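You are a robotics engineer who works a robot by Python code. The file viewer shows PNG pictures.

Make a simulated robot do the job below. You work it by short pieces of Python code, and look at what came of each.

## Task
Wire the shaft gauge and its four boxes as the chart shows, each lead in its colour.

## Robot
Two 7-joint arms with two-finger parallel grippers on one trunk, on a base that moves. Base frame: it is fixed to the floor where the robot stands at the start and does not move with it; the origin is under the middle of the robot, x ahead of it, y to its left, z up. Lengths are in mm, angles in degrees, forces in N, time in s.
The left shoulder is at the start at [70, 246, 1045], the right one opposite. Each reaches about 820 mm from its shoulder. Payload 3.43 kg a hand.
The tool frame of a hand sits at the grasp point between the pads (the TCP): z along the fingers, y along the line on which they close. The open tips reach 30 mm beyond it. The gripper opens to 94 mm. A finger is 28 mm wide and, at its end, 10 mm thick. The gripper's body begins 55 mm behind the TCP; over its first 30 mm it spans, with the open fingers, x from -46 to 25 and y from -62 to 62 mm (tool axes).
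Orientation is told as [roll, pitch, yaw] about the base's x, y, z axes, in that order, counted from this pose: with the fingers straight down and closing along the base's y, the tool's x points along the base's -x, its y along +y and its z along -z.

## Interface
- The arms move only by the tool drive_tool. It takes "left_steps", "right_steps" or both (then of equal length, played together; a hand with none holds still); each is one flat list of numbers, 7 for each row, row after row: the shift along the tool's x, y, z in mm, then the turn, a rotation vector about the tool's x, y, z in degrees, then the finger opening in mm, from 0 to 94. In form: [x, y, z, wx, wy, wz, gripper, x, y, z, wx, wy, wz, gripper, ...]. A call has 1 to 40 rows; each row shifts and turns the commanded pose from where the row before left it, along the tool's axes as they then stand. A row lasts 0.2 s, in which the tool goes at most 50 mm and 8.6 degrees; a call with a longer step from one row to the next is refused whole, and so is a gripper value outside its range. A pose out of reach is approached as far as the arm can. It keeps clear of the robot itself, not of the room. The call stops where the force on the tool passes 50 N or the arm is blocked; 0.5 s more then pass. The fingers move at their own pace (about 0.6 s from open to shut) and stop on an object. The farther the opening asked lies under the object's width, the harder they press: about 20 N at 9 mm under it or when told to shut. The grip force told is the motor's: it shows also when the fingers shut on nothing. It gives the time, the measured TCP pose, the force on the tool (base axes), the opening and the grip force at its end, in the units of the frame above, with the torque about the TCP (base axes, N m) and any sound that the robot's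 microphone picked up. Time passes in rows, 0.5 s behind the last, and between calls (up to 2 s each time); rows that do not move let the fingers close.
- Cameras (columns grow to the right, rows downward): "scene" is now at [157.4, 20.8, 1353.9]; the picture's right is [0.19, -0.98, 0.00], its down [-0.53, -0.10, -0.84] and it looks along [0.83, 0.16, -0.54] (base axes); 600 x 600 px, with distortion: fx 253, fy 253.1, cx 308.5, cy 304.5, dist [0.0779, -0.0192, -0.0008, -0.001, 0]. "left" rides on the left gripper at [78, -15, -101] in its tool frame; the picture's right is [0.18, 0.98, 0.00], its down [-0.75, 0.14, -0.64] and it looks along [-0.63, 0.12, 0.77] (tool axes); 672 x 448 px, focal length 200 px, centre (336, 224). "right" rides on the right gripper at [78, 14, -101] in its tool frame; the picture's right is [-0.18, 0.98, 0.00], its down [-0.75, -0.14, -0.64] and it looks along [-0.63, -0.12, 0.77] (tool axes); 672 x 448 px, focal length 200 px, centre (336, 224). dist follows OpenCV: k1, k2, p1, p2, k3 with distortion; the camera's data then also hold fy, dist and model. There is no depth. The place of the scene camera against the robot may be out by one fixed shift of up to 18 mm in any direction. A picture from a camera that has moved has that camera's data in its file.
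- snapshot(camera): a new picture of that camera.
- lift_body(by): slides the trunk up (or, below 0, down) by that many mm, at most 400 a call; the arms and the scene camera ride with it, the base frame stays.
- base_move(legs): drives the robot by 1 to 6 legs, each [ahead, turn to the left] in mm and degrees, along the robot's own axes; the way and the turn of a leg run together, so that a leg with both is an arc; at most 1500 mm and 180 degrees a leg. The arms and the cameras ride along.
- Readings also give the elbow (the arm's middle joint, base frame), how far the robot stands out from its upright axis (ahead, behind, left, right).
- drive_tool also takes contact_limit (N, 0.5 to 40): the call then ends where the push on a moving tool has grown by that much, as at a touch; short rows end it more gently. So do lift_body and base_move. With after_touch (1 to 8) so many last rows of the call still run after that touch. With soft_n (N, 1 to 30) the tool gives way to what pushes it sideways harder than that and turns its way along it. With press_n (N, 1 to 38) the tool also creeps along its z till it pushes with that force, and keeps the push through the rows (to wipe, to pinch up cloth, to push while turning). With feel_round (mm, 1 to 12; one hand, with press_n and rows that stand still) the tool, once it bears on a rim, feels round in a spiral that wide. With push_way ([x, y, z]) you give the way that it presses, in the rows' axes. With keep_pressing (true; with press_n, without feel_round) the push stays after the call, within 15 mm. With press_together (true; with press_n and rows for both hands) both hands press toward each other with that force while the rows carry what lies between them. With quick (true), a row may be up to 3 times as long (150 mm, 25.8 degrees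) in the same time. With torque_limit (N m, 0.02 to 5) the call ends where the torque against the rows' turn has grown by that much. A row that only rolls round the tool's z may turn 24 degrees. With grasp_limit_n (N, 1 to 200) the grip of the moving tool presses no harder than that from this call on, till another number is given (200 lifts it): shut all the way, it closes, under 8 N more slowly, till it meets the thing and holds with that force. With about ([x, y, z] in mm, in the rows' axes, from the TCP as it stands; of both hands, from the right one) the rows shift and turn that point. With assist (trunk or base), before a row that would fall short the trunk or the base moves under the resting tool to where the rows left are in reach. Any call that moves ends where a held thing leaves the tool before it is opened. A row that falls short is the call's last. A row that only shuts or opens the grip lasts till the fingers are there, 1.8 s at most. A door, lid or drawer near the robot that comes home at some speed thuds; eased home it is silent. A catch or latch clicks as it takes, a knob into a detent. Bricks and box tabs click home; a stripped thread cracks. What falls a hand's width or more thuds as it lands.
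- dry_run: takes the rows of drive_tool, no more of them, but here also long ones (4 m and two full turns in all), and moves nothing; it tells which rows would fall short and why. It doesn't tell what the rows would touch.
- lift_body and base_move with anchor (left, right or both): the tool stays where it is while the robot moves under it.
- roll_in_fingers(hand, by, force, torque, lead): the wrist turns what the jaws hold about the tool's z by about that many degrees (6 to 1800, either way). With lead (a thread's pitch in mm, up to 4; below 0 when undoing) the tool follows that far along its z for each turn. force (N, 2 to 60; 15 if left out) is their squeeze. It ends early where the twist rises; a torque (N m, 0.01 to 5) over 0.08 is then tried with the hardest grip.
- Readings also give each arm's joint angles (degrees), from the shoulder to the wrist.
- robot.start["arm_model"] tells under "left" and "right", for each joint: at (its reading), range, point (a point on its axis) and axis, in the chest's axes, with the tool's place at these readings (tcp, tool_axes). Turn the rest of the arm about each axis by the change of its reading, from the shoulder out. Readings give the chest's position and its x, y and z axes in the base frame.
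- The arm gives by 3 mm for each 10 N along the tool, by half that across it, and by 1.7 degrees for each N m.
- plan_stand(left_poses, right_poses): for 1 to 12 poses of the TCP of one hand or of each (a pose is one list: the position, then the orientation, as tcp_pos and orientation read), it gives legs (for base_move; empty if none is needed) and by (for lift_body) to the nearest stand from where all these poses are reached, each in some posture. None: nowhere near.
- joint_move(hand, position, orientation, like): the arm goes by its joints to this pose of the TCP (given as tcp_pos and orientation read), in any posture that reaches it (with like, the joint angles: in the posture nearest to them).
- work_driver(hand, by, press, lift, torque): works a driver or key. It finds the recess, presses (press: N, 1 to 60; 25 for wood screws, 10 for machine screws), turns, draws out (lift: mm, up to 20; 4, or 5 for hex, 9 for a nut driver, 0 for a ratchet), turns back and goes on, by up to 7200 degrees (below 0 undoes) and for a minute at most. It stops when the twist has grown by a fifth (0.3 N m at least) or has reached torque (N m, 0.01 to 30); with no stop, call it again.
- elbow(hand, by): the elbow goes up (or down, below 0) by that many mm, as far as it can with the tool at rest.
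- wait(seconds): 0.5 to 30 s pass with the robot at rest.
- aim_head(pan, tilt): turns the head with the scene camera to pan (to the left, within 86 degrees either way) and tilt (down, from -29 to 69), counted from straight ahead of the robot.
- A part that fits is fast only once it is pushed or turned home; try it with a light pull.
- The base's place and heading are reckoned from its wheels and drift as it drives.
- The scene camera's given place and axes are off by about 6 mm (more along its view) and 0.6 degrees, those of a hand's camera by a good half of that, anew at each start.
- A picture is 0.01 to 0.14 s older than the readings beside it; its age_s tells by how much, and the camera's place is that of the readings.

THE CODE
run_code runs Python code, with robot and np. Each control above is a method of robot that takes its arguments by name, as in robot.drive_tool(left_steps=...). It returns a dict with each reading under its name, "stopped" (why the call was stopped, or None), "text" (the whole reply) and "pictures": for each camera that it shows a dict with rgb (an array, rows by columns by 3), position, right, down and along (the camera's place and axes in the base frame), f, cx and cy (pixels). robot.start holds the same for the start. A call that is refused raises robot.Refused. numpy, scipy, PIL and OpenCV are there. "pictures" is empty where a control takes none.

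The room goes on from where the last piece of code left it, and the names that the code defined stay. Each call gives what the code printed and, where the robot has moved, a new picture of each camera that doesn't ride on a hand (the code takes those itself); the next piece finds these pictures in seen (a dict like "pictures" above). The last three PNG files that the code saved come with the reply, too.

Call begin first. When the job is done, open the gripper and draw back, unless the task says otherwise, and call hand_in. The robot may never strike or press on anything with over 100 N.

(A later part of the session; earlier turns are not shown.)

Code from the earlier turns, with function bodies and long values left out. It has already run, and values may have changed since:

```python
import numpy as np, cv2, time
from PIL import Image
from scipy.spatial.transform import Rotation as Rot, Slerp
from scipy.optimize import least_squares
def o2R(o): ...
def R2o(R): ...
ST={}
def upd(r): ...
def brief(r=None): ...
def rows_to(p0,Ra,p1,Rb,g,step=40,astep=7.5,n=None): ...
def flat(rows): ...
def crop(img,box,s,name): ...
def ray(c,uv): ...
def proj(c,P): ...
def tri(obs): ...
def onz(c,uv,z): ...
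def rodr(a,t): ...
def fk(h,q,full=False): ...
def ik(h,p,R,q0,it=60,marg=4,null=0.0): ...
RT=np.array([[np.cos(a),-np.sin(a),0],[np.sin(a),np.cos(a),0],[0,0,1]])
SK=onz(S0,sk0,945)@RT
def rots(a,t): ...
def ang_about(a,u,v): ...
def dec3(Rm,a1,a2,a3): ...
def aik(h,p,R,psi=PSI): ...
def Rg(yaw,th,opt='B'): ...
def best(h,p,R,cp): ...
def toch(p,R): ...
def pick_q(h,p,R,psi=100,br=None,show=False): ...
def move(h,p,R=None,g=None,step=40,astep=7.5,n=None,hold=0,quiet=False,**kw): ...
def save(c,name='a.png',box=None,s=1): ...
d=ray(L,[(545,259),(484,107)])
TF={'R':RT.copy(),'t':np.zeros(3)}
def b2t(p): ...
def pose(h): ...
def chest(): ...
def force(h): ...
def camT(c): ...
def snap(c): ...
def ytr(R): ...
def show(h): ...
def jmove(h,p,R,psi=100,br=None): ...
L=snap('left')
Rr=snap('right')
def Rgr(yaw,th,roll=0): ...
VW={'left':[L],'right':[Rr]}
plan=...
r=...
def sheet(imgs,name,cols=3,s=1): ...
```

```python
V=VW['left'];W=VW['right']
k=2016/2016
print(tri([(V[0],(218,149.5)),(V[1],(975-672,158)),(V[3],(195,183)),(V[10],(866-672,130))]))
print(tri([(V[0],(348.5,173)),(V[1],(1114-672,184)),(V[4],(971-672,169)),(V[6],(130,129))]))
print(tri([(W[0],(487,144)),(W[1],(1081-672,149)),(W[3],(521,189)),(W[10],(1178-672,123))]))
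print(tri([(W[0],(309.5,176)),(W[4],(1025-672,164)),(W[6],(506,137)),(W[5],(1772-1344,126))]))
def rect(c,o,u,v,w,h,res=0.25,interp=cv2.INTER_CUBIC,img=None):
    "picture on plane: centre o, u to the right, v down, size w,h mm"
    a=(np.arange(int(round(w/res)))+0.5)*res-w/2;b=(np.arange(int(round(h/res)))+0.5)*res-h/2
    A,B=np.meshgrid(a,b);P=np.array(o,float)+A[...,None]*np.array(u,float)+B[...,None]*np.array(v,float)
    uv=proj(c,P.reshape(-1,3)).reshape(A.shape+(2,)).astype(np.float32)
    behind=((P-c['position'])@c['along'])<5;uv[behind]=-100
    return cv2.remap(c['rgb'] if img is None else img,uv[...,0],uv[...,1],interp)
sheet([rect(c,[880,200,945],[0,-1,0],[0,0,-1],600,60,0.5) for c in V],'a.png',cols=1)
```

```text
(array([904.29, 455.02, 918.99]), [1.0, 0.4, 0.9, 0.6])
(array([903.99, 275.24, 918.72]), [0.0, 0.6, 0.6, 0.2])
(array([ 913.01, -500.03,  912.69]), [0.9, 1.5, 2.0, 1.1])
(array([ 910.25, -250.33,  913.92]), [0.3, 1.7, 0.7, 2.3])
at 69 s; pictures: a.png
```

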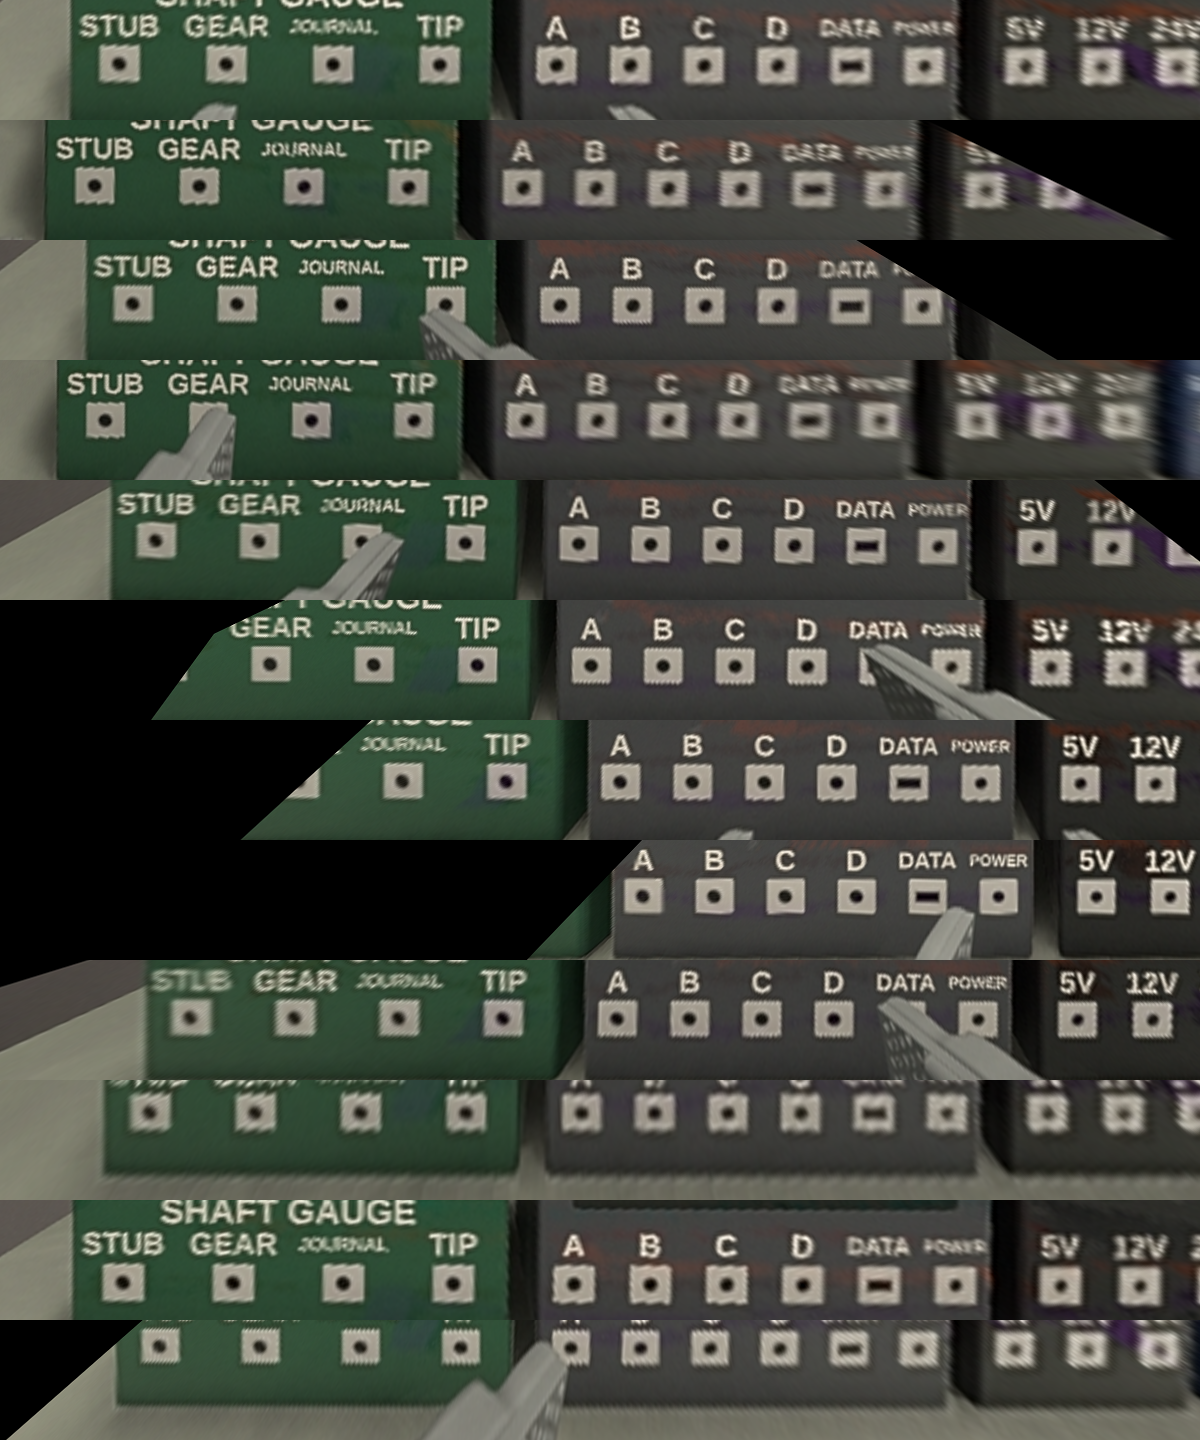

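```python
NAMES=['STUB','GEAR','JOUR','TIP','A','B','C','D','DATA','APOW','5V','12V','24V','GAUGE','CPOW','CNET','CSTART','RPOW','RNET','RSTART']
# rough y from scene picture, rescaled
y0=np.interp(SK[:,1],[SK[-1,1],SK[14,1],SK[3,1],SK[0,1]],[-500,-250.3,275.2,455])
SKP=np.stack([np.interp(y0,[-500,455],[912,904]),y0,np.interp(y0,[-500,455],[913,919])],1)
def detect(c,P,srch=9,dbg=False):
    res=0.25;w=22+2*srch+8
    uv=proj(c,P+np.array([[0,12,12],[0,-12,12],[0,12,-12],[0,-12,-12.]]))
    H,Wd=c['rgb'].shape[:2]
    if uv.min()<2 or uv[:,0].max()>Wd-3 or uv[:,1].max()>H-3 or (P-c['position'])@c['along']<30: return None
    im=rect(c,P,[0,-1,0],[0,0,-1],w,w,res).astype(np.float32).min(2)
    n=int(26/res);a=(np.arange(n)+.5)*res-13;A,B=np.meshgrid(a,a)
    T=((np.abs(A)<11)&(np.abs(B)<10)).astype(np.float32);T[(A**2+B**2)<3.2**2]=0;T=cv2.GaussianBlur(T,(0,0),3)
    m=cv2.matchTemplate(im,T,cv2.TM_CCOEFF_NORMED);j,i=np.unravel_index(m.argmax(),m.shape)
    if not(0<i<m.shape[1]-1 and 0<j<m.shape[0]-1): return None
    di=.5*(m[j,i-1]-m[j,i+1])/(m[j,i-1]-2*m[j,i]+m[j,i+1]);dj=.5*(m[j-1,i]-m[j+1,i])/(m[j-1,i]-2*m[j,i]+m[j+1,i])
    du=(i+di+n/2)*res-w/2;dv=(j+dj+n/2)*res-w/2
    Q=P+[0,-du,-dv];return proj(c,Q)[0],float(m.max()),Q
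OBS=[]
for h in VW:
    for vi,c in enumerate(VW[h]):
        out=[]
        for si in range(20):
            if np.linalg.norm(SKP[si]-c['position'])>420: continue
            d=detect(c,SKP[si])
            if d and d[1]>0.72: OBS.append((h,vi,si,d[0],d[1]));out.append('%s %.2f %.1f %.1f'%(NAMES[si],d[1],*(d[2]-SKP[si])[1:]))
        print(h,vi,' | '.join(out))
sheet([rect(c,[905,200,917],[0,-1,0],[0,0,-1],600,60,0.5) for c in V[:8]]+[rect(c,[910,-220,914],[0,-1,0],[0,0,-1],600,60,0.5) for c in W[:8]],'a.png',cols=1,s=0.8)
```

```text
left 0 STUB 0.93 1.0 0.4 | GEAR 0.93 1.3 0.1 | JOUR 0.93 0.8 -0.2 | TIP 0.94 -0.1 -0.5 | A 0.91 -1.3 -0.9 | B 0.91 -1.4 -1.1 | C 0.93 -2.0 -1.3 | D 0.92 -3.5 -1.5 | DATA 0.75 -3.3 -1.7
left 1 STUB 0.92 0.5 -0.4 | GEAR 0.93 0.4 -0.8 | JOUR 0.93 -0.5 -1.2 | TIP 0.92 -2.1 -1.7 | A 0.91 -4.0 -2.2 | B 0.90 -5.0 -2.5 | C 0.91 -6.1 -2.7
left 2 STUB 0.94 -2.9 -0.7 | GEAR 0.93 -2.7 -1.1 | JOUR 0.92 -3.5 -1.5 | TIP 0.77 -5.0 -1.5 | A 0.90 -6.8 -2.4 | B 0.89 -7.6 -2.7 | C 0.90 -8.8 -2.8
left 3 STUB 0.94 0.2 0.5 | JOUR 0.93 0.1 0.1 | TIP 0.94 -0.9 -0.0 | A 0.92 -2.0 -0.2 | B 0.92 -2.4 -0.4 | C 0.92 -3.0 -0.4 | D 0.92 -4.6 -0.6
left 4 STUB 0.94 -1.1 1.7 | GEAR 0.94 -0.0 1.2 | JOUR 0.73 0.6 0.9 | TIP 0.93 -0.4 -0.1 | A 0.92 -1.3 -0.8 | B 0.91 -1.5 -1.2 | C 0.91 -2.1 -1.6 | D 0.90 -4.0 -2.0 | APOW 0.94 -5.9 -2.9 | 5V 0.96 -7.3 -3.5 | 12V 0.96 -10.3 -4.0
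left 5 GEAR 0.94 -1.1 0.4 | JOUR 0.93 -0.9 0.0 | TIP 0.93 -1.4 -0.3 | A 0.92 -2.3 -0.8 | B 0.91 -2.4 -1.1 | C 0.91 -2.9 -1.4 | D 0.90 -4.7 -1.6 | APOW 0.84 -6.5 -2.0 | 5V 0.93 -7.7 -2.6 | 12V 0.93 -10.3 -2.9
left 6 JOUR 0.92 1.6 0.9 | TIP 0.92 1.3 0.5 | A 0.91 0.6 0.1 | B 0.91 0.6 -0.2 | C 0.90 0.2 -0.4 | D 0.89 -1.4 -0.7 | APOW 0.92 -2.7 -1.2 | 5V 0.94 -3.9 -1.5 | 12V 0.93 -6.5 -1.8 | 24V 0.92 -9.4 -2.0
left 7 A 0.93 0.2 2.1 | B 0.91 0.6 1.9 | C 0.92 0.8 1.7 | D 0.92 -0.2 1.5 | APOW 0.93 -0.3 1.2 | 5V 0.98 -0.5 1.0 | 12V 0.95 -2.4 0.9 | 24V 0.96 -4.7 0.7 | GAUGE 0.76 -5.9 0.4 | CPOW 0.94 -6.9 0.3
left 8 GEAR 0.92 0.1 0.3 | JOUR 0.92 0.3 0.0 | TIP 0.92 -0.2 -0.3 | A 0.91 -1.1 -0.7 | B 0.91 -1.3 -1.0 | C 0.91 -1.7 -1.2 | D 0.90 -3.3 -1.5 | APOW 0.84 -4.7 -1.6 | 5V 0.94 -5.8 -2.3 | 12V 0.93 -8.3 -2.5
left 9 GEAR 0.91 1.4 0.4 | JOUR 0.91 1.0 -0.1 | TIP 0.91 0.1 -0.5 | A 0.91 -1.1 -1.2 | B 0.90 -1.5 -1.5 | C 0.91 -2.3 -1.9 | D 0.90 -4.0 -2.2
left 10 STUB 0.94 -0.8 0.4 | GEAR 0.94 -0.2 0.3 | JOUR 0.94 -0.3 0.2 | TIP 0.94 -0.8 -0.0 | A 0.92 -1.6 -0.2 | B 0.92 -1.5 -0.4 | C 0.92 -1.8 -0.4 | D 0.93 -3.1 -0.5 | DATA 0.74 -2.8 -0.6
left 11 STUB 0.94 0.9 3.8 | GEAR 0.94 2.0 3.2 | JOUR 0.93 2.2 2.5 | TIP 0.93 1.6 1.8 | A 0.81 0.4 1.1 | B 0.92 0.4 0.5 | C 0.91 -0.3 0.1 | D 0.91 -2.1 -0.4 | DATA 0.74 -2.3 -0.9 | APOW 0.94 -4.1 -1.3 | 5V 0.94 -5.7 -2.1
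right 0 5V 0.95 2.3 -2.5 | 12V 0.95 1.4 -2.3 | 24V 0.96 0.2 -2.1 | GAUGE 0.82 0.5 -1.8 | CPOW 0.97 1.1 -1.5 | CSTART 0.97 0.4 -1.1 | RPOW 0.98 0.5 -0.8 | RNET 0.72 -0.1 -0.6 | RSTART 0.97 0.0 -0.4
right 1 24V 0.96 0.9 -1.0 | GAUGE 0.79 1.1 -0.9 | CPOW 0.96 1.4 -0.7 | CSTART 0.94 0.3 -0.4 | RPOW 0.98 -0.0 -0.2 | RSTART 0.97 -1.0 0.1
right 2 5V 0.97 1.7 -1.6 | 12V 0.96 0.6 -1.3 | 24V 0.97 -0.7 -1.1 | GAUGE 0.80 -0.6 -0.7 | CPOW 0.95 0.1 -0.4 | CSTART 0.95 -0.4 0.1 | RPOW 0.98 -0.2 0.4 | RNET 0.73 -0.5 0.7 | RSTART 0.97 -0.3 0.9
right 3 12V 0.96 0.7 -1.2 | 24V 0.95 -0.3 -1.0 | GAUGE 0.81 0.2 -0.6 | CPOW 0.97 1.1 -0.3 | CSTART 0.94 1.0 0.2 | RPOW 0.79 1.5 0.5 | RNET 0.74 1.3 0.8 | RSTART 0.98 1.8 1.0
right 4 D 0.95 -5.8 -0.3 | DATA 0.78 -4.3 -0.2 | APOW 0.97 -3.7 -0.1 | 5V 0.98 -2.1 0.0 | 12V 0.98 -2.5 0.2 | 24V 0.98 -3.3 0.3 | GAUGE 0.80 -2.3 0.4 | CPOW 0.96 -1.3 0.6 | CSTART 0.91 -1.3 1.0 | RPOW 0.98 -0.9 1.0 | RNET 0.73 -1.2 1.2 | RSTART 0.96 -0.8 1.4
right 5 C 0.93 1.0 -1.4 | D 0.93 0.6 -1.3 | DATA 0.79 1.8 -1.1 | APOW 0.85 1.9 -0.9 | 5V 0.89 2.4 -0.9 | 12V 0.97 1.9 -0.8 | 24V 0.98 0.7 -0.7 | GAUGE 0.79 1.1 -0.5 | CPOW 0.96 1.6 -0.4 | CSTART 0.97 0.8 -0.1 | RPOW 0.99 0.6 0.1
right 6 A 0.94 -1.6 -2.8 | B 0.94 -1.1 -2.6 | C 0.93 -0.8 -2.4 | D 0.93 -1.4 -2.3 | DATA 0.77 -0.3 -2.1 | APOW 0.96 -0.4 -2.0 | 5V 0.98 0.4 -1.8 | 12V 0.97 -0.6 -1.7 | 24V 0.98 -1.8 -1.5 | GAUGE 0.82 -1.3 -1.2 | CPOW 0.97 -0.8 -1.1 | CSTART 0.97 -1.3 -0.7
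right 7 JOUR 0.91 -1.7 -2.4 | TIP 0.94 -1.3 -2.6 | A 0.95 -1.0 -2.4 | B 0.92 -0.3 -2.4 | C 0.95 0.2 -2.1 | D 0.95 -0.4 -2.3 | DATA 0.76 0.9 -2.2 | APOW 0.96 0.9 -1.9 | 5V 0.98 1.8 -1.9 | 12V 0.98 1.0 -1.9 | 24V 0.98 -0.1 -1.7 | GAUGE 0.82 0.4 -1.7
right 8 A 0.94 -2.6 -1.8 | B 0.93 -2.0 -1.7 | C 0.94 -1.5 -1.7 | D 0.93 -2.1 -1.6 | DATA 0.77 -1.0 -1.6 | APOW 0.91 -1.1 -1.4 | 5V 0.77 -0.8 -1.3 | 12V 0.97 -1.4 -1.4 | 24V 0.98 -2.7 -1.3 | GAUGE 0.81 -2.6 -1.2 | CPOW 0.97 -2.4 -1.1 | CSTART 0.97 -3.7 -1.0 | RPOW 0.97 -4.4 -0.9
right 9 5V 0.95 4.1 -7.2 | 12V 0.94 2.2 -7.0 | 24V 0.93 0.4 -6.8 | GAUGE 0.77 -0.4 -6.7 | CPOW 0.93 -0.7 -6.6 | CSTART 0.95 -3.0 -6.3 | RPOW 0.96 -4.1 -6.1
right 10 5V 0.97 0.9 -0.2 | 12V 0.97 0.4 0.1 | 24V 0.97 -0.6 0.4 | GAUGE 0.83 0.4 0.7 | CPOW 0.97 1.4 1.0 | CSTART 0.97 1.7 1.5 | RPOW 0.99 2.4 1.8 | RNET 0.75 2.4 2.1
right 11 DATA 0.76 1.6 -2.8 | APOW 0.94 1.7 -2.8 | 5V 0.95 2.4 -3.0 | 12V 0.95 1.2 -3.0 | 24V 0.95 -0.2 -2.9 | CPOW 0.95 -0.2 -3.0 | CSTART 0.96 -2.0 -3.0 | RPOW 0.97 -2.9 -3.0
at 69 s; pictures: a.png
```

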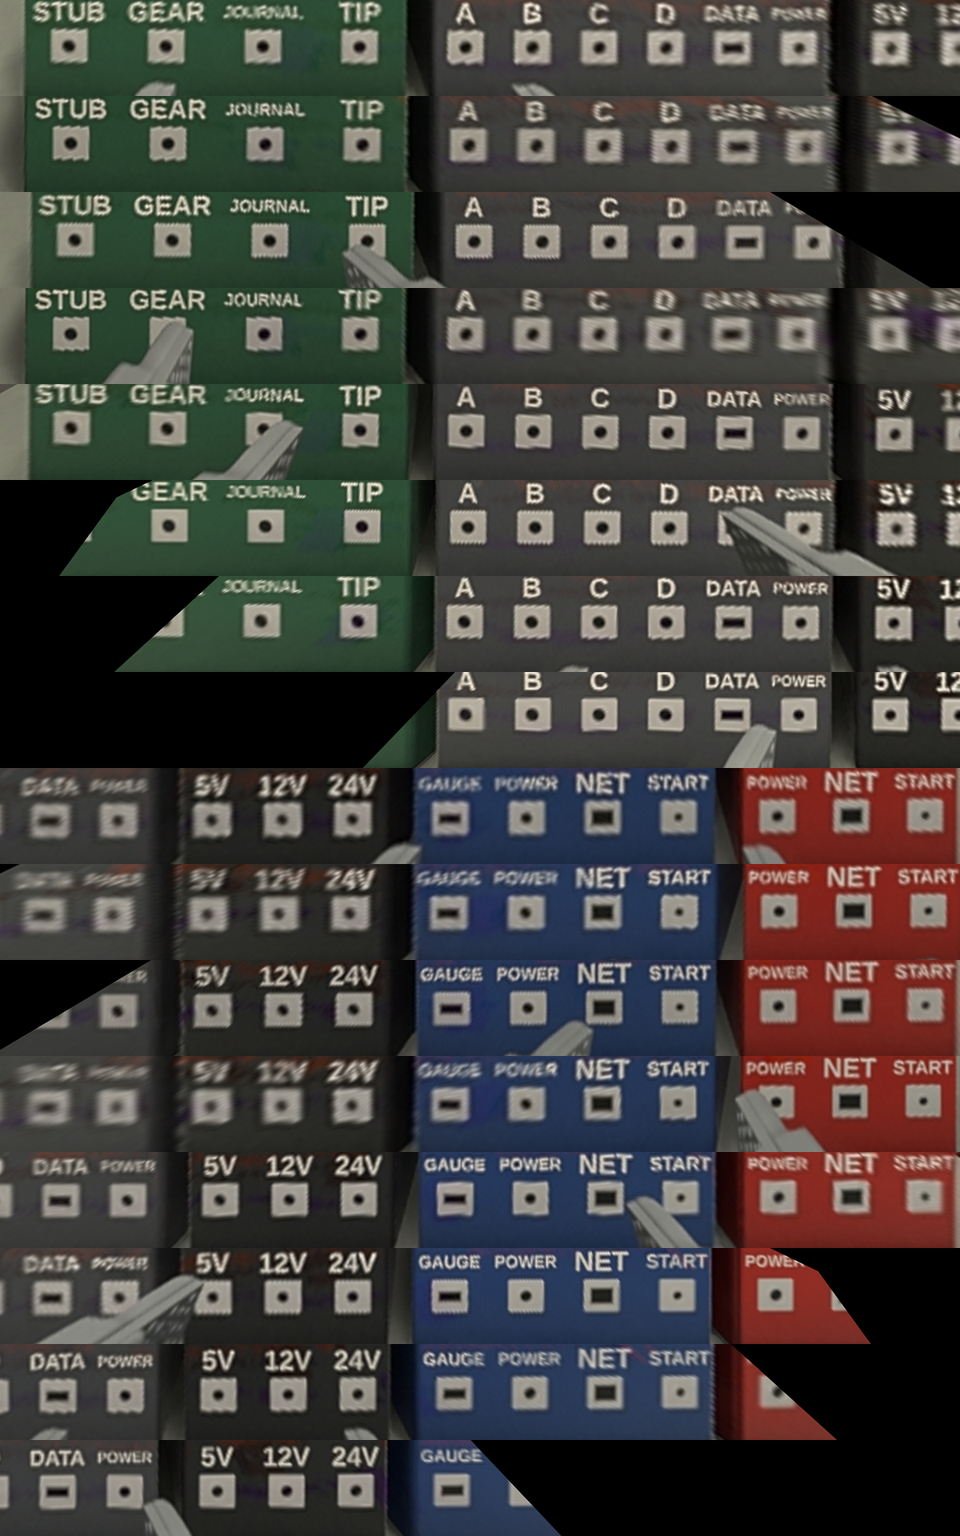

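```python
TYP=['j']*8+['h','b','b','b','b','h','b','n','s','b','n','s']
def templ(t,res=0.25):
    n=int(26/res);a=(np.arange(n)+.5)*res-13;A,B=np.meshgrid(a,a)
    T=((np.abs(A)<11)&(np.abs(B)<10.5)).astype(np.float32)
    if t in'jbs': T[(A**2+B**2)<{'j':3.7,'b':3.1,'s':2.2}[t]**2]=0
    if t=='h': T[(np.abs(A)<7)&(np.abs(B)<2.9)]=0
    if t=='n': T[(np.abs(A)<6.5)&(np.abs(B)<4.6)]=0
    return cv2.GaussianBlur(T,(0,0),3)
TEM={t:templ(t) for t in'jbshn'}
def detect(c,P,t,srch=9):
    res=0.25;w=26+2*srch
    uv=proj(c,P+np.array([[0,12,12],[0,-12,12],[0,12,-12],[0,-12,-12.]]))
    H,Wd=c['rgb'].shape[:2]
    if uv.min()<2 or uv[:,0].max()>Wd-3 or uv[:,1].max()>H-3 or (P-c['position'])@c['along']<30: return None
    im=rect(c,P,[0,-1,0],[0,0,-1],w,w,res).astype(np.float32).min(2);T=TEM[t];n=len(T)
    m=cv2.matchTemplate(im,T,cv2.TM_CCOEFF_NORMED);j,i=np.unravel_index(m.argmax(),m.shape)
    if not(0<i<m.shape[1]-1 and 0<j<m.shape[0]-1): return None
    di=.5*(m[j,i-1]-m[j,i+1])/(m[j,i-1]-2*m[j,i]+m[j,i+1]);dj=.5*(m[j-1,i]-m[j+1,i])/(m[j-1,i]-2*m[j,i]+m[j+1,i])
    du=(i+di+n/2)*res-w/2;dv=(j+dj+n/2)*res-w/2
    Q=P+[0,-du,-dv];return proj(c,Q)[0],float(m.max()),Q
ALL=[c for h in VW for c in VW[h]]
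OBS=[]
for vi,c in enumerate(ALL):
    for si in range(20):
        if np.linalg.norm(SKP[si]-c['position'])>420: continue
        d=detect(c,SKP[si],TYP[si],12)
        if d and d[1]>0.9: OBS.append((vi,si,*d[0]))
OBS=np.array(OBS);print(len(OBS))
def camR(c):
    U,_,Vt=np.linalg.svd(np.stack([c['right'],c['down'],c['along']],1));return U@Vt
def BA(src,sp=1.0,sr=0.15,freef=True):
    nv=len(ALL);vi=OBS[:,0].astype(int);si=OBS[:,1].astype(int);hs=np.array([c['name']=='right' for c in ALL]).astype(int)
    Mt={h:np.mean([c['tR'].T@(c['position']-c['tp']) for c in VW[h]],0) for h in VW}
    MR={h:Rot.from_matrix([c['tR'].T@camR(c) for c in VW[h]]).mean().as_matrix() for h in VW}
    if src=='cam': C=np.array([c['position'] for c in ALL]);RC=np.array([camR(c) for c in ALL])
    else: C=np.array([c['tp']+c['tR']@Mt[c['name']] for c in ALL]);RC=np.array([c['tR']@MR[c['name']] for c in ALL])
    def un(x): return x[:60].reshape(20,3),x[60:72].reshape(2,6),x[72:78].reshape(2,3),x[78:].reshape(nv,6)
    def f(x):
        S,M,K,D=un(x)
        Rv=RC@Rot.from_rotvec(np.radians(M[hs,3:]+D[:,3:])).as_matrix();Cv=C+np.einsum('nij,nj->ni',RC,M[hs,:3]+D[:,:3])
        Q=np.einsum('nji,nj->ni',Rv[vi],S[si]-Cv[vi]);k=K[hs[vi]]
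        uv=Q[:,:2]/Q[:,2:]*(199.6+k[:,:1])+[336,224]+k[:,1:]
        return np.r_[((uv-OBS[:,2:])/0.12).ravel(),(D[:,:3]/sp).ravel(),(D[:,3:]/sr).ravel(),(M[:,:3]/4).ravel(),(M[:,3:]/0.5).ravel(),(K/([1,1,1] if freef else [.01,.5,.5])).ravel()]
    s=least_squares(f,np.r_[SKP.ravel(),np.zeros(18+6*nv)],loss='soft_l1',f_scale=2)
    S,M,K,D=un(s.x);print(src,'px rms',np.sqrt(np.mean(s.fun[:2*len(OBS)]**2))*0.12,'D std',D.std(0));print(M,K)
    return S,M,K,D,Mt,MR
b1=BA('cam');b2=BA('tcp')
print(np.c_[b1[0],b2[0]]);print(np.c_[b1[3],b2[3]])
```

```text
235
cam px rms 0.018513096060150648 D std [0.46 0.44 0.66 0.04 0.05 0.06]
[[-0.16 -4.11 -0.62  0.09  0.19 -0.29]
 [-1.36 -2.09 -6.92  0.12  0.18  0.08]] [[ 0.44 -0.5  -0.41]
 [-0.11 -0.06  0.15]]
tcp px rms 0.018717019415607702 D std [0.56 0.41 0.42 0.04 0.05 0.08]
[[-0.29 -1.32  2.32  0.1   0.2  -0.35]
 [ 0.28 -0.81 -4.11  0.03  0.21  0.02]] [[ 0.54 -0.02  0.22]
 [-0.14 -0.04  0.45]]
[[ 906.17  453.88  921.36  906.12  454.68  916.74]
 [ 906.33  393.85  921.45  906.29  394.42  916.95]
 [ 906.48  333.84  921.57  906.51  334.26  917.11]
 [ 906.69  273.87  921.6   906.78  274.12  917.2 ]
 [ 906.91  208.14  921.64  907.1   208.22  917.27]
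 [ 907.06  166.44  921.66  907.3   166.4   917.32]
 [ 907.19  124.79  921.74  907.48  124.64  917.43]
 [ 907.31   83.29  921.78  907.64   83.02  917.51]
 [ 907.4    41.62  921.8   907.8    41.24  917.54]
 [ 907.55    0.05  921.97  907.99   -0.46  917.74]
 [ 907.7   -57.23  922.04  908.23  -57.93  917.84]
 [ 907.81 -100.45  922.13  908.38 -101.28  917.96]
 [ 907.94 -143.55  922.21  908.54 -144.5   918.09]
 [ 908.12 -203.72  922.23  908.75 -204.84  918.19]
 [ 908.32 -251.07  922.34  908.97 -252.31  918.36]
 [ 908.47 -298.26  922.35  909.16 -299.63  918.42]
 [ 908.7  -345.58  922.4   909.43 -347.06  918.52]
 [ 908.82 -407.29  922.55  909.63 -408.94  918.7 ]
 [ 908.93 -453.68  922.6   909.84 -455.51  918.73]
 [ 909.15 -500.16  922.67  910.2  -502.23  918.75]]
[[ 0.34  0.22 -0.01 -0.04  0.13  0.06 -0.54 -0.61  0.04  0.04  0.04  0.06]
 [ 1.08  0.31  0.16 -0.02  0.03 -0.05 -0.37  0.24  0.2  -0.03 -0.04  0.02]
 [-0.78 -0.86  0.22  0.04 -0.03 -0.05  1.09  0.67 -0.25  0.   -0.01 -0.04]
 [-0.25  0.28 -0.4  -0.04  0.01  0.09 -0.02  0.69  0.25 -0.07  0.06  0.03]
 [-0.58  0.21 -0.85  0.    0.03 -0.15 -0.71 -0.21 -0.59  0.05  0.06  0.05]
 [ 0.13 -0.24 -0.75  0.05  0.01 -0.03  0.33  0.14 -0.42  0.    0.05 -0.03]
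 [ 0.19 -0.45  0.62  0.04 -0.06 -0.02  0.52 -0.21  0.03  0.04 -0.06 -0.05]
 [-0.31  0.48 -0.22 -0.05 -0.05  0.04 -0.06 -0.59 -0.45  0.08 -0.08 -0.09]
 [ 0.12 -0.29  0.18  0.03  0.01  0.02 -0.35 -0.96  1.23 -0.01  0.09  0.08]
 [ 0.1  -0.08  0.59 -0.02 -0.05  0.09  0.44  0.62 -0.16 -0.07  0.02  0.02]
 [ 0.21  0.1  -0.36  0.02 -0.04 -0.02  0.03  0.16 -0.13 -0.01 -0.02 -0.  ]
 [-0.21  0.02  0.75 -0.    0.05 -0.01 -0.3  -0.06  0.53 -0.02 -0.09 -0.08]
 [ 0.36 -0.5  -0.3   0.06 -0.02  0.03  0.64 -0.25  0.32  0.01  0.03  0.02]
 [-0.63 -0.38  1.29  0.01 -0.   -0.02 -0.01  0.13 -0.6  -0.01 -0.04 -0.08]
 [-0.02  0.41 -0.36 -0.01  0.05  0.13 -0.13 -0.41 -0.05  0.03 -0.04 -0.03]
 [-0.34  0.66 -1.39 -0.03  0.06  0.05 -0.12  0.53  0.17 -0.02  0.01  0.13]
 [ 0.34  0.88 -0.97 -0.05 -0.04 -0.02 -0.91  0.23 -0.7  -0.02  0.08  0.12]
 [ 0.26 -0.52  0.35 -0.   -0.03 -0.06  0.61 -0.   -0.05  0.    0.05  0.04]
 [-0.55 -0.39  0.19  0.05  0.03  0.01 -1.41  0.1   0.24  0.03  0.08  0.16]
 [ 0.38 -0.17 -0.63  0.01  0.08 -0.07  0.43 -0.16 -0.48  0.03  0.02  0.  ]
 [-0.76 -0.04  0.81 -0.02 -0.08 -0.06  0.69 -0.39  0.12 -0.02 -0.05 -0.19]
 [-0.23 -0.73  0.81  0.06 -0.06  0.06 -0.41  0.27  0.48 -0.06  0.   -0.13]
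 [ 0.61  0.21 -0.69 -0.    0.04  0.04  0.13  0.02  0.02 -0.01 -0.04 -0.  ]
 [ 0.45  0.48  0.49 -0.07 -0.02 -0.07  0.27 -0.11  0.25  0.04 -0.08 -0.04]]
at 69 s; pictures: none, as the robot has not moved
```

```python
plan=[([760,250,1040],0,60,-50),([770,220,1030],0,60,45),([770,220,1020],0,55,90),([790,220,1010],0,45,135),([810,220,990],0,35,178),([800,150,1000],20,40,178),([770,220,1020],0,55,90),([760,250,1030],0,60,0),([790,300,1000],55,70,0),([760,250,1030],0,60,0),([790,200,1010],-55,65,0)]
for h,sg in(('left',1),('right',-1)):
    for p,yw,th,ro in plan:
        p=[p[0],sg*p[1],p[2]];R=Rgr(sg*yw,th,sg*ro)
        d=robot.dry_run(**{h+'_steps':flat(rows_to(*pose(h),np.array(p,float),R,94))})
        if 'short' in d['text'] and 'would fall' in d['text']: print('skip',d['text'][:150]);continue
        r=move(h,p,R,hold=2)
        VW[h].append(snap(h))
    r=move(h,[760,sg*250,1050],Rg(0,60),quiet=True)
    r=move(h,[680,sg*380,1120],Rg(0,55))
sheet([c['rgb'] for c in VW['left'][12:]],'a.png',s=0.7)
```

```text
left [ 759.8  250.4 1039.7] ytr [31.  56.  41.4] F [ 0.3 -0.9  0.4] M [0.0, 0.03, -0.01] op 94.0 g 0.0 q [121  65  51 126  13  63 121]
left [ 771.6  219.6 1030.3] ytr [-26.6  57.3 -37.6] F [ 0.2 -1.   0.2] M [-0.03, -0.02, 0.03] op 94.0 g 0.0 q [138  42  29 124  14  54  54]
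left [ 768.   220.8 1020. ] ytr [-90.   -0.3 -54.9] F [-0.3 -0.2  0. ] M [-0.01, 0.01, 0.01] op 94.0 g 0.0 q [146  25  17 122  22  40  27]
left [ 792.1  218.7 1009.3] ytr [-144.7  -39.3  -30.1] F [0.5 0.6 0.5] M [-0.01, 0.02, 0.02] op 94.0 g 0.1 q [148   2   6 113  30  13   8]
left [811.1 221.1 989. ] ytr [-178.4  -34.9   -1. ] F [ 0.1  0.7 -0.2] M [0.03, -0.01, 0.0] op 94.0 g 0.1 q [143  -6   0 102  17  -8  -6]
left [ 798.6  148.8 1000.6] ytr [-158.4  -40.1   -1.1] F [ 1.1 -0.1 -0.1] M [0.03, -0.01, -0.02] op 94.0 g 0.1 q [143  -8  17 101 -68 -32 113]
left [ 770.1  220.7 1022.3] ytr [-90.1   0.  -54.9] F [ 0.1  0.9 -0.3] M [-0.01, 0.0, 0.0] op 94.0 g 0.1 q [  49   56  129  122 -128  -85  172]
skip left hand would fall short: row 2, 3, 4, 5, 6, 7, 8, 9, 10, 11, 12, 13 (row 2: joint 3, 7 at its end (1 is at the shoulder); short by 3.0 mm and 4.0 d
skip left hand would fall short: row 2, 3, 4, 5, 6, 7, 8, 9, 10, 11, 12, 13, 14, 15, 16, 17 (row 2: joint 3, 7 at its end (1 is at the shoulder); short by 
skip left hand would fall short: row 2, 3, 4, 5, 6, 7, 8, 9, 10, 11, 12, 13 (row 2: joint 3, 7 at its end (1 is at the shoulder); short by 3.0 mm and 4.0 d
left [ 789.4  200.9 1008.6] ytr [-54.9  65.3   0.1] F [-0.6 -0.6  0.2] M [-0.03, 0.01, -0.02] op 94.0 g 0.0 q [ 54  64 121 101 -56 -40 147]
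left [ 681.   381.1 1119.6] ytr [-0.2 55.4  0.4] F [ 0.2 -0.7 -0.1] M [0.01, -0.01, 0.0] op 94.0 g 0.0 q [158 108  40 134  38  79  12]
right [ 759.  -249.7 1041.8] ytr [-31.2  56.  -41.8] F [-0.1  0.4  0.2] M [0.0, 0.06, 0.02] op 94.1 g 0.0 q [129  64  43 128  14  61 124]
right [ 771.1 -221.9 1028.5] ytr [26.8 57.4 38.3] F [ 0.4 -0.7 -0.2] M [0.01, 0.0, 0.03] op 94.1 g 0.1 q [144  36  21 125  12  51  65]
right [ 769.8 -218.4 1019.7] ytr [89.9  0.3 54.6] F [-0.4  0.4 -0.5] M [0.03, 0.0, 0.04] op 94.1 g 0.1 q [150  17  12 123  17  36  42]
right [ 789.7 -218.6 1009.7] ytr [144.9 -39.7  30.5] F [-0.7 -0.8 -0.7] M [0.0, -0.01, 0.0] op 94.1 g 0.0 q [149   0   3 114  15  12  26]
right [ 810.7 -222.3  990.5] ytr [178.3 -34.8   0.8] F [ 0.6  0.2 -0.7] M [0.01, 0.01, -0.03] op 94.1 g 0.0 q [143  -4   1 103  -1  -7  10]
right [ 798.3 -149.3 1001.8] ytr [158.3 -39.7   1.5] F [ 0.5  0.1 -0.1] M [-0.05, 0.0, 0.0] op 94.1 g 0.1 q [144 -10  15 102 -66 -29 111]
right [ 772.  -221.  1018.4] ytr [90.5 -0.9 55.2] F [-0.7  0.3  0.8] M [0.0, 0.0, 0.01] op 94.1 g 0.1 q [  47   57  130  122 -129  -84  172]
skip right hand would fall short: row 2, 3, 4, 5, 6, 7, 8, 9, 10, 11, 12, 13 (row 2: joint 3, 7 at its end (1 is at the shoulder); short by 2.0 mm and 5.0 
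skip right hand would fall short: row 2, 3, 4, 5, 6, 7, 8, 9, 10, 11, 12, 13, 14, 15, 16, 17 (row 2: joint 3, 7 at its end (1 is at the shoulder); short by
skip right hand would fall short: row 2, 3, 4, 5, 6, 7, 8, 9, 10, 11, 12, 13 (row 2: joint 3, 7 at its end (1 is at the shoulder); short by 2.0 mm and 5.0 
right [ 789.6 -199.9 1011. ] ytr [55.  65.1  0.1] F [ 0.5  0.5 -0.1] M [0.01, 0.02, -0.03] op 94.1 g 0.0 q [ 54  65 122 102 -56 -39 147]
right [ 680.8 -381.3 1118.8] ytr [ 0.2 55.  -0.1] F [0.2 0.4 0.5] M [0.01, 0.02, -0.04] op 94.1 g 0.1 q [156 109  44 134  37  80  10]
at 121 s; pictures: scene, a.png
```

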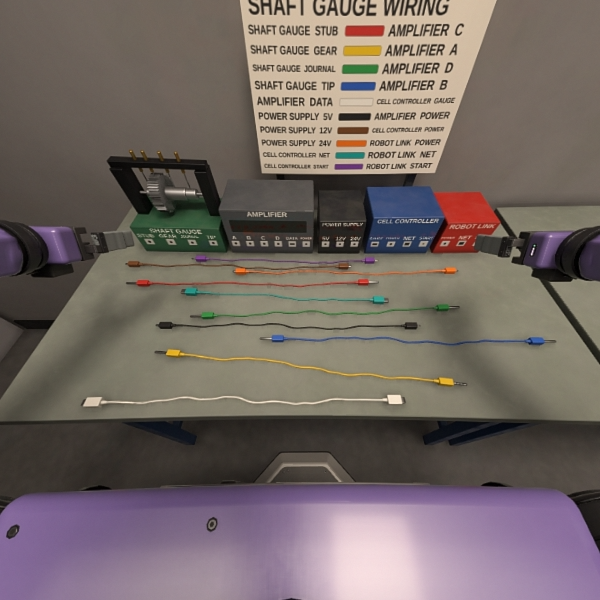

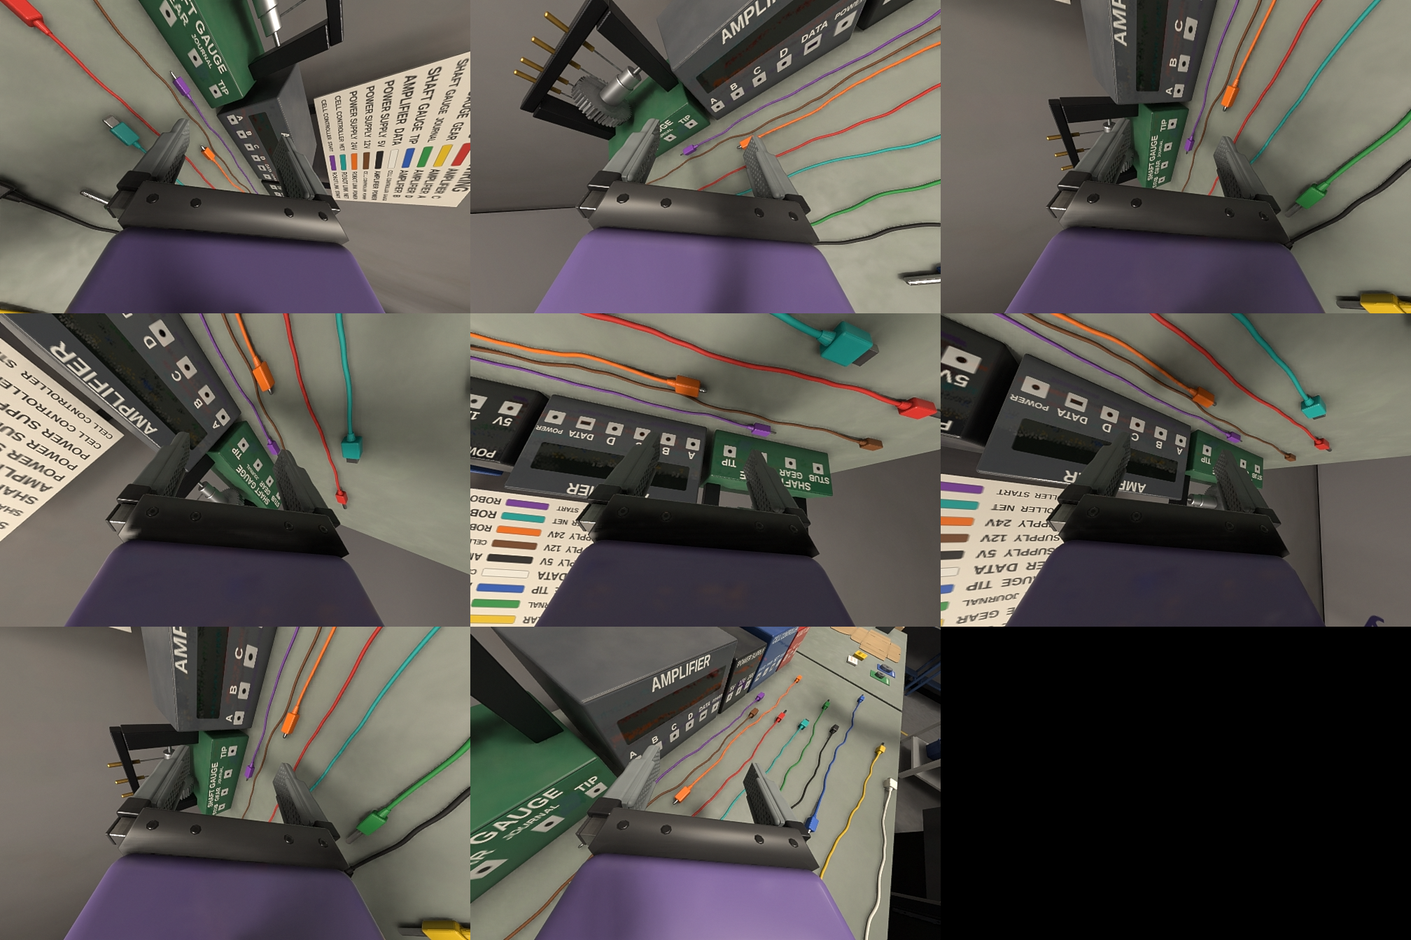

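```python
ys=[];y=0
for wd,n in((240,4),(250,6),(130,3),(190,4),(140,3)):
    ys+=[y-(i+.5)*wd/n for i in range(n)];y-=wd+15
ys=np.array(ys);ys-=ys[0]
print('map check',(b2[0][:,1]-b2[0][0,1])-ys)
SKP=b2[0].copy()
ALL=[c for h in VW for c in VW[h]]
OBS=[]
for vi,c in enumerate(ALL):
    for si in range(20):
        if np.linalg.norm(SKP[si]-c['position'])>420: continue
        d=detect(c,SKP[si],TYP[si],9)
        if d and d[1]>0.91: OBS.append((vi,si,*d[0]))
OBS=np.array(OBS);print(len(OBS),np.bincount(OBS[:,0].astype(int)))
from scipy.sparse import lil_matrix
def BA2():
    nv=len(ALL);vi=OBS[:,0].astype(int);si=OBS[:,1].astype(int);hs=np.array([c['name']=='right' for c in ALL]).astype(int)
    Mt=np.array([np.mean([c['tR'].T@(c['position']-c['tp']) for c in VW[h]],0) for h in VW])
    MR=np.array([Rot.from_matrix([c['tR'].T@camR(c) for c in VW[h]]).mean().as_matrix() for h in VW])
    # tool pose measured twice: by the reading and by the picture's camera pose
    TR2=np.array([camR(c) for c in ALL])@MR[hs].transpose(0,2,1);TP2=np.array([c['position'] for c in ALL])-np.einsum('nij,nj->ni',TR2,Mt[hs])
    TR1=np.array([c['tR'] for c in ALL]);TP1=np.array([c['tp'] for c in ALL])
    def un(x): return x[:5],x[5:17].reshape(2,6),x[17:23].reshape(2,3),x[23:].reshape(nv,6)
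    def socks(g): return np.array([g[0],g[1],g[2]])+np.stack([-np.sin(np.radians(g[3]))*ys,ys*np.cos(np.radians(g[3])),np.radians(g[4])*ys],1)
    def f(x):
        g,M,K,D=un(x);S=socks(g)
        TR=Rot.from_rotvec(np.radians(D[:,3:])).as_matrix()@TR1;TP=TP1+D[:,:3]
        Rm=MR@Rot.from_rotvec(np.radians(M[:,3:])).as_matrix()
        Rv=TR@Rm[hs];Cv=TP+np.einsum('nij,nj->ni',TR,(Mt+M[:,:3])[hs])
        Q=np.einsum('nji,nj->ni',Rv[vi],S[si]-Cv[vi]);k=K[hs[vi]]
        uv=Q[:,:2]/Q[:,2:]*(199.6+k[:,:1])+[336,224]+k[:,1:]
        e2=np.degrees(Rot.from_matrix(TR@TR2.transpose(0,2,1)).as_rotvec())
        return np.r_[((uv-OBS[:,2:])/0.06).ravel(),(D[:,:3]/.7).ravel(),(D[:,3:]/.13).ravel(),((TP-TP2)/.7).ravel(),(e2/.13).ravel(),(M[:,:3]/5).ravel(),(M[:,3:]/0.6).ravel(),(K/1).ravel()]
    x0=np.r_[906,454.5,917.5,0.2,0,np.zeros(18+6*nv)]
    s=least_squares(f,x0,method='lm');s=least_squares(f,s.x,loss='soft_l1',f_scale=2,x_scale='jac')
    g,M,K,D=un(s.x);n=2*len(OBS);print('px rms',np.sqrt(np.mean(s.fun[:n]**2))*0.06,np.abs(s.fun[:n]).max()*.06)
    print('res',[np.std(s.fun[n+3*nv*i:n+3*nv*(i+1)])*w for i,w in enumerate((.7,.13,.7,.13))])
    sd=np.sqrt(np.diag(np.linalg.inv(s.jac.T@s.jac)))
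    print('g',g,sd[:5]);print(M,sd[5:17]);print(K,sd[17:23]);print(Mt+M[:,:3])
    return socks(g),g,Mt,MR,Mt+M[:,:3],MR@Rot.from_rotvec(np.radians(M[:,3:])).as_matrix(),K,D
b3=BA2()
```

```text
map check [ 0.   -0.25 -0.42 -0.56 -0.63 -0.77 -0.86 -0.82 -0.94 -0.97 -0.94 -0.95 -0.84 -0.77 -0.74 -0.55 -0.49 -0.28 -0.19 -0.24]
341 [ 9  7  6  7 11  9 12 12 10  8  9 10  7  8  7  4  6  6  7  7 10  9 10  8 12 10 13 12 13  4 10 11  7  7  6  7 11  8  6  5]
px rms 0.03155555902839918 0.29806910027787126
res [np.float64(0.5955924710656496), np.float64(0.06940295489954867), np.float64(0.7550702208745375), np.float64(0.058840552659507626)]
g [906.24 454.52 920.48   0.2    0.02] [0.35 0.12 0.31 0.02 0.02]
[[ 2.62 -1.21  2.47  0.03  0.12 -0.25]
 [ 4.88 -0.39 -4.04  0.21  0.11  0.15]] [0.41 0.37 0.54 0.06 0.04 0.04 0.41 0.38 0.55 0.06 0.04 0.04]
[[ 0.33 -0.75 -0.06]
 [-0.06 -0.57 -0.07]] [0.29 0.26 0.31 0.3  0.26 0.31]
[[  81.09  -15.38  -98.9 ]
 [  82.83   13.75 -105.44]]
at 121 s; pictures: none, as the robot has not moved
```

```python
HI={'left':0,'right':1}
CAL=dict(Mt0=b3[2],MR0=b3[3],Mt=b3[4],MR=b3[5],K=b3[6])
# re-square table frame
da=np.radians(b3[1][3]);Rz_=Rot.from_euler('z',da).as_matrix()
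SOCK=b3[0]@Rz_; SOCK[:,2]=SOCK[:,2].mean()
TF['R']=TF['R']@Rz_
for c in ALL:
    for k in('position','right','down','along','tp'): c[k]=Rz_.T@c[k]
    c['tR']=Rz_.T@c['tR']
SI={n:i for i,n in enumerate(NAMES)}
print(SOCK)
def setcam(c,tp,tR):
    i=HI[c['name']];c['tp']=tp;c['tR']=tR;Rv=tR@CAL['MR'][i]
    c['position']=tp+tR@CAL['Mt'][i];c['right'],c['down'],c['along']=Rv.T
    c['f']=199.6+CAL['K'][i,0];c['cx']=336+CAL['K'][i,1];c['cy']=224+CAL['K'][i,2];return c
def calib(c):
    c=dict(c);i=HI[c['name']]
    R2=camR(c)@CAL['MR0'][i].T;p2=c['position']-R2@CAL['Mt0'][i]
    return setcam(c,(p2+c['tp'])/2,Rot.from_matrix([R2,c['tR']]).mean().as_matrix())
def refine(c,skip=(),verbose=True,sp=0.6,sr=0.07,thr=0.91,maxd=420):
    ob=[]
    for si in range(20):
        if si in skip or np.linalg.norm(SOCK[si]-c['position'])>maxd: continue
        d=detect(c,SOCK[si],TYP[si],4)
        if d and d[1]>thr: ob.append((si,*d[0]))
    c['nob']=len(ob)
    if not ob:
        if verbose: print('refine: no sockets')
        return c
    ob=np.array(ob);si=ob[:,0].astype(int);tp,tR=c['tp'].copy(),c['tR'].copy();cc={'name':c['name']}
    def f(x):
        setcam(cc,tp+x[:3],Rot.from_rotvec(np.radians(x[3:])).as_matrix()@tR)
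        return np.r_[((proj(cc,SOCK[si])-ob[:,1:])/0.07).ravel(),x[:3]/sp,x[3:]/sr]
    s=least_squares(f,np.zeros(6),loss='soft_l1',f_scale=2,diff_step=None,x_scale=[1,1,1,.1,.1,.1]);x=s.x
    if verbose: print('refine n',len(ob),'d',x,'rms %.2f'%(np.sqrt(np.mean(s.fun[:-6]**2))*.07))
    return setcam(c,tp+x[:3],Rot.from_rotvec(np.radians(x[3:])).as_matrix()@tR)
def look(h,ref=True,**kw):
    c=calib(snap(h))
    return refine(c,**kw) if ref else c
AC=[refine(calib(c),verbose=False) for c in ALL]
ims=[]
for i,yc in((0,380),(7,100),(6,150),(20,-330),(21,-420),(27,-100)):
    im=rect(AC[i],[SOCK[0,0],yc,900],[0,-1,0],[0,0,-1],240,60,0.2).copy()
    for z in range(870,931,10): cv2.line(im,(0,int((930-z)*5)),(60,int((930-z)*5)),(255,255,0),1);cv2.putText(im,str(z),(62,int((930-z)*5)+4),0,0.4,(255,255,0))
    ims.append(im)
sheet(ims[:4],'a.png',cols=1)
```

```text
[[ 907.79  451.42  920.29]
 [ 907.79  391.42  920.29]
 [ 907.79  331.42  920.29]
 [ 907.79  271.42  920.29]
 [ 907.79  205.58  920.29]
 [ 907.79  163.92  920.29]
 [ 907.79  122.25  920.29]
 [ 907.79   80.58  920.29]
 [ 907.79   38.92  920.29]
 [ 907.79   -2.75  920.29]
 [ 907.79  -60.25  920.29]
 [ 907.79 -103.58  920.29]
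 [ 907.79 -146.92  920.29]
 [ 907.79 -207.33  920.29]
 [ 907.79 -254.83  920.29]
 [ 907.79 -302.33  920.29]
 [ 907.79 -349.83  920.29]
 [ 907.79 -411.92  920.29]
 [ 907.79 -458.58  920.29]
 [ 907.79 -505.25  920.29]]
at 121 s; pictures: a.png
```

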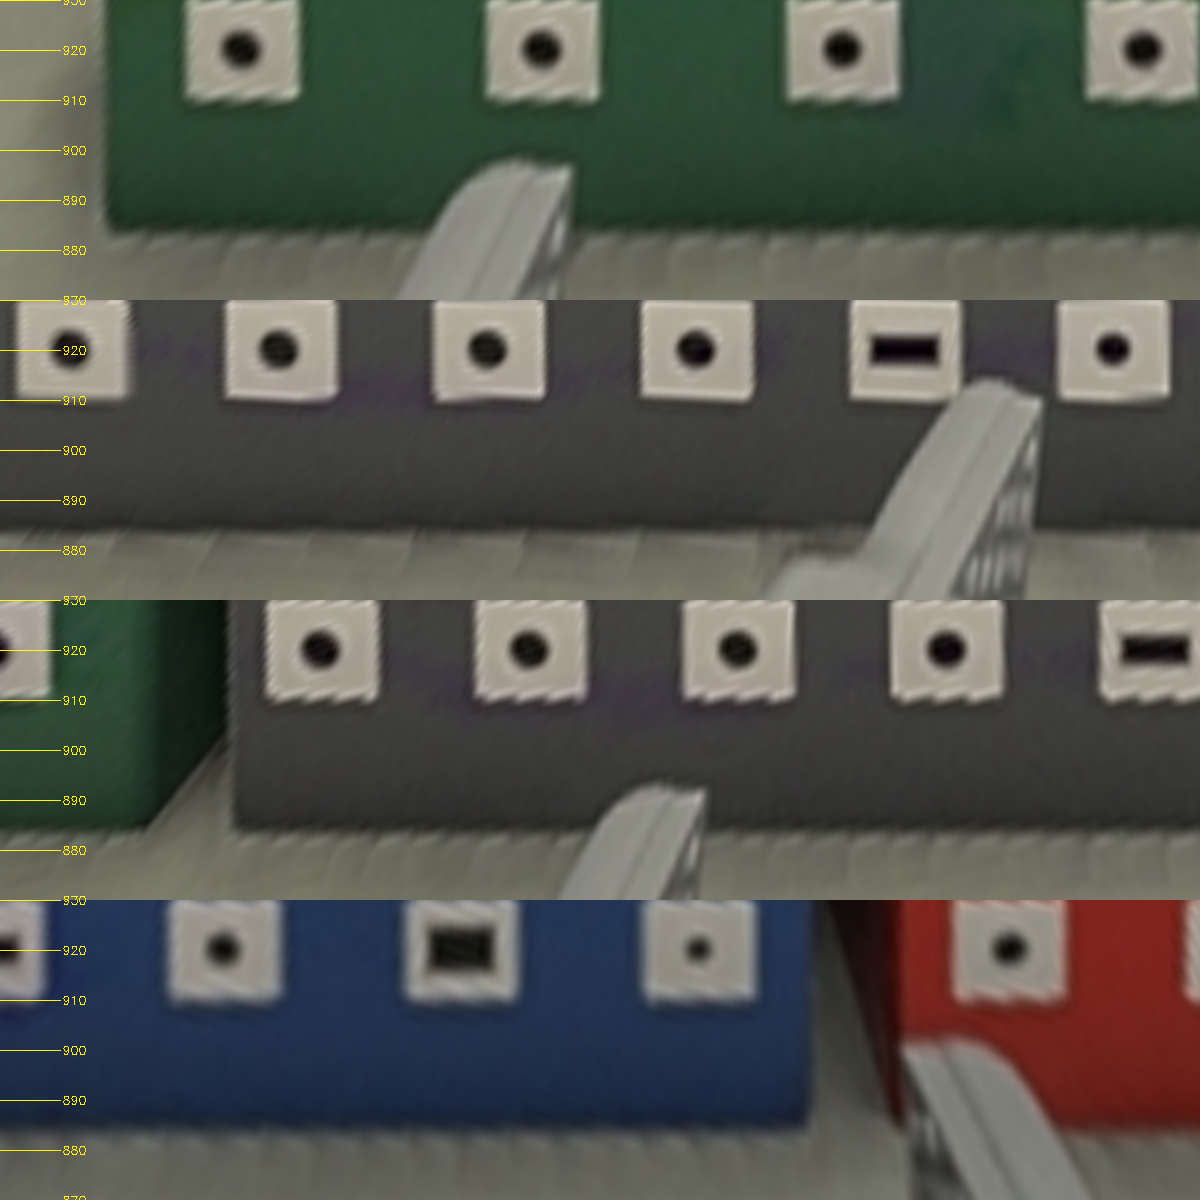

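```python
ZT=884.3
r=move('left',[700,60,1090],Rg(0,45),g=16)
r=move('right',[700,-200,1050],Rg(45,70),quiet=True)
r=move('right',[700,-45,1000],Rg(90,80),hold=2)
c=look('right');save(c,'a.png',s=1.5)
cl=look('left');save(cl,'c.png',s=1.5)
tp,tR=cl['tp'],cl['tR']
def gridtool(c,tp,tR,y,x0=0,z0=-20,w=200,h=160,res=0.2,step=10):
    im=rect(c,tp+tR@np.array([x0,y,z0]),tR[:,2],-tR[:,0],w,h,res).copy()
    for z in np.arange(-200,200,step):
        u=int((z-z0+w/2)/res)
        if 0<=u<im.shape[1]: im[::4,u]=(255,255,0) if z else (255,0,0);cv2.putText(im,str(z),(u+2,12),0,.35,(255,255,0))
    for x in np.arange(-200,200,step):
        v=int((x0-x+h/2)/res)
        if 0<=v<im.shape[0]: im[v,::4]=(255,255,0) if x else (255,0,0);cv2.putText(im,str(x),(2,v-2),0,.35,(255,255,0))
    return im
ysg=np.sign((c['position']-tp)@tR[:,1])
Image.fromarray(gridtool(c,tp,tR,ysg*10,x0=20,z0=-50,w=220,h=200)).save('b.png')
```

```text
left [ 699.1   61.  1088.6] ytr [ 0.1 44.7 -0.1] F [-0.5  0.3 -0.2] M [-0.05, 0.05, -0.01] op 15.6 g 0.1 q [132  28  61 121  50  78  75]
right [ 702.2  -45.2 1001.6] ytr [90.2 80.  -0.4] F [0.2 0.2 0.1] M [-0.05, -0.01, 0.03] op 94.1 g 0.1 q [  69   51   96   97  147   50 -105]
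refine n 6 d [ 1.05 -0.25  0.44 -0.01 -0.04  0.  ] rms 0.04
refine n 9 d [ 0.37  0.59  0.71 -0.05 -0.05  0.08] rms 0.03
at 128 s; pictures: scene, a.png, c.png, b.png
```

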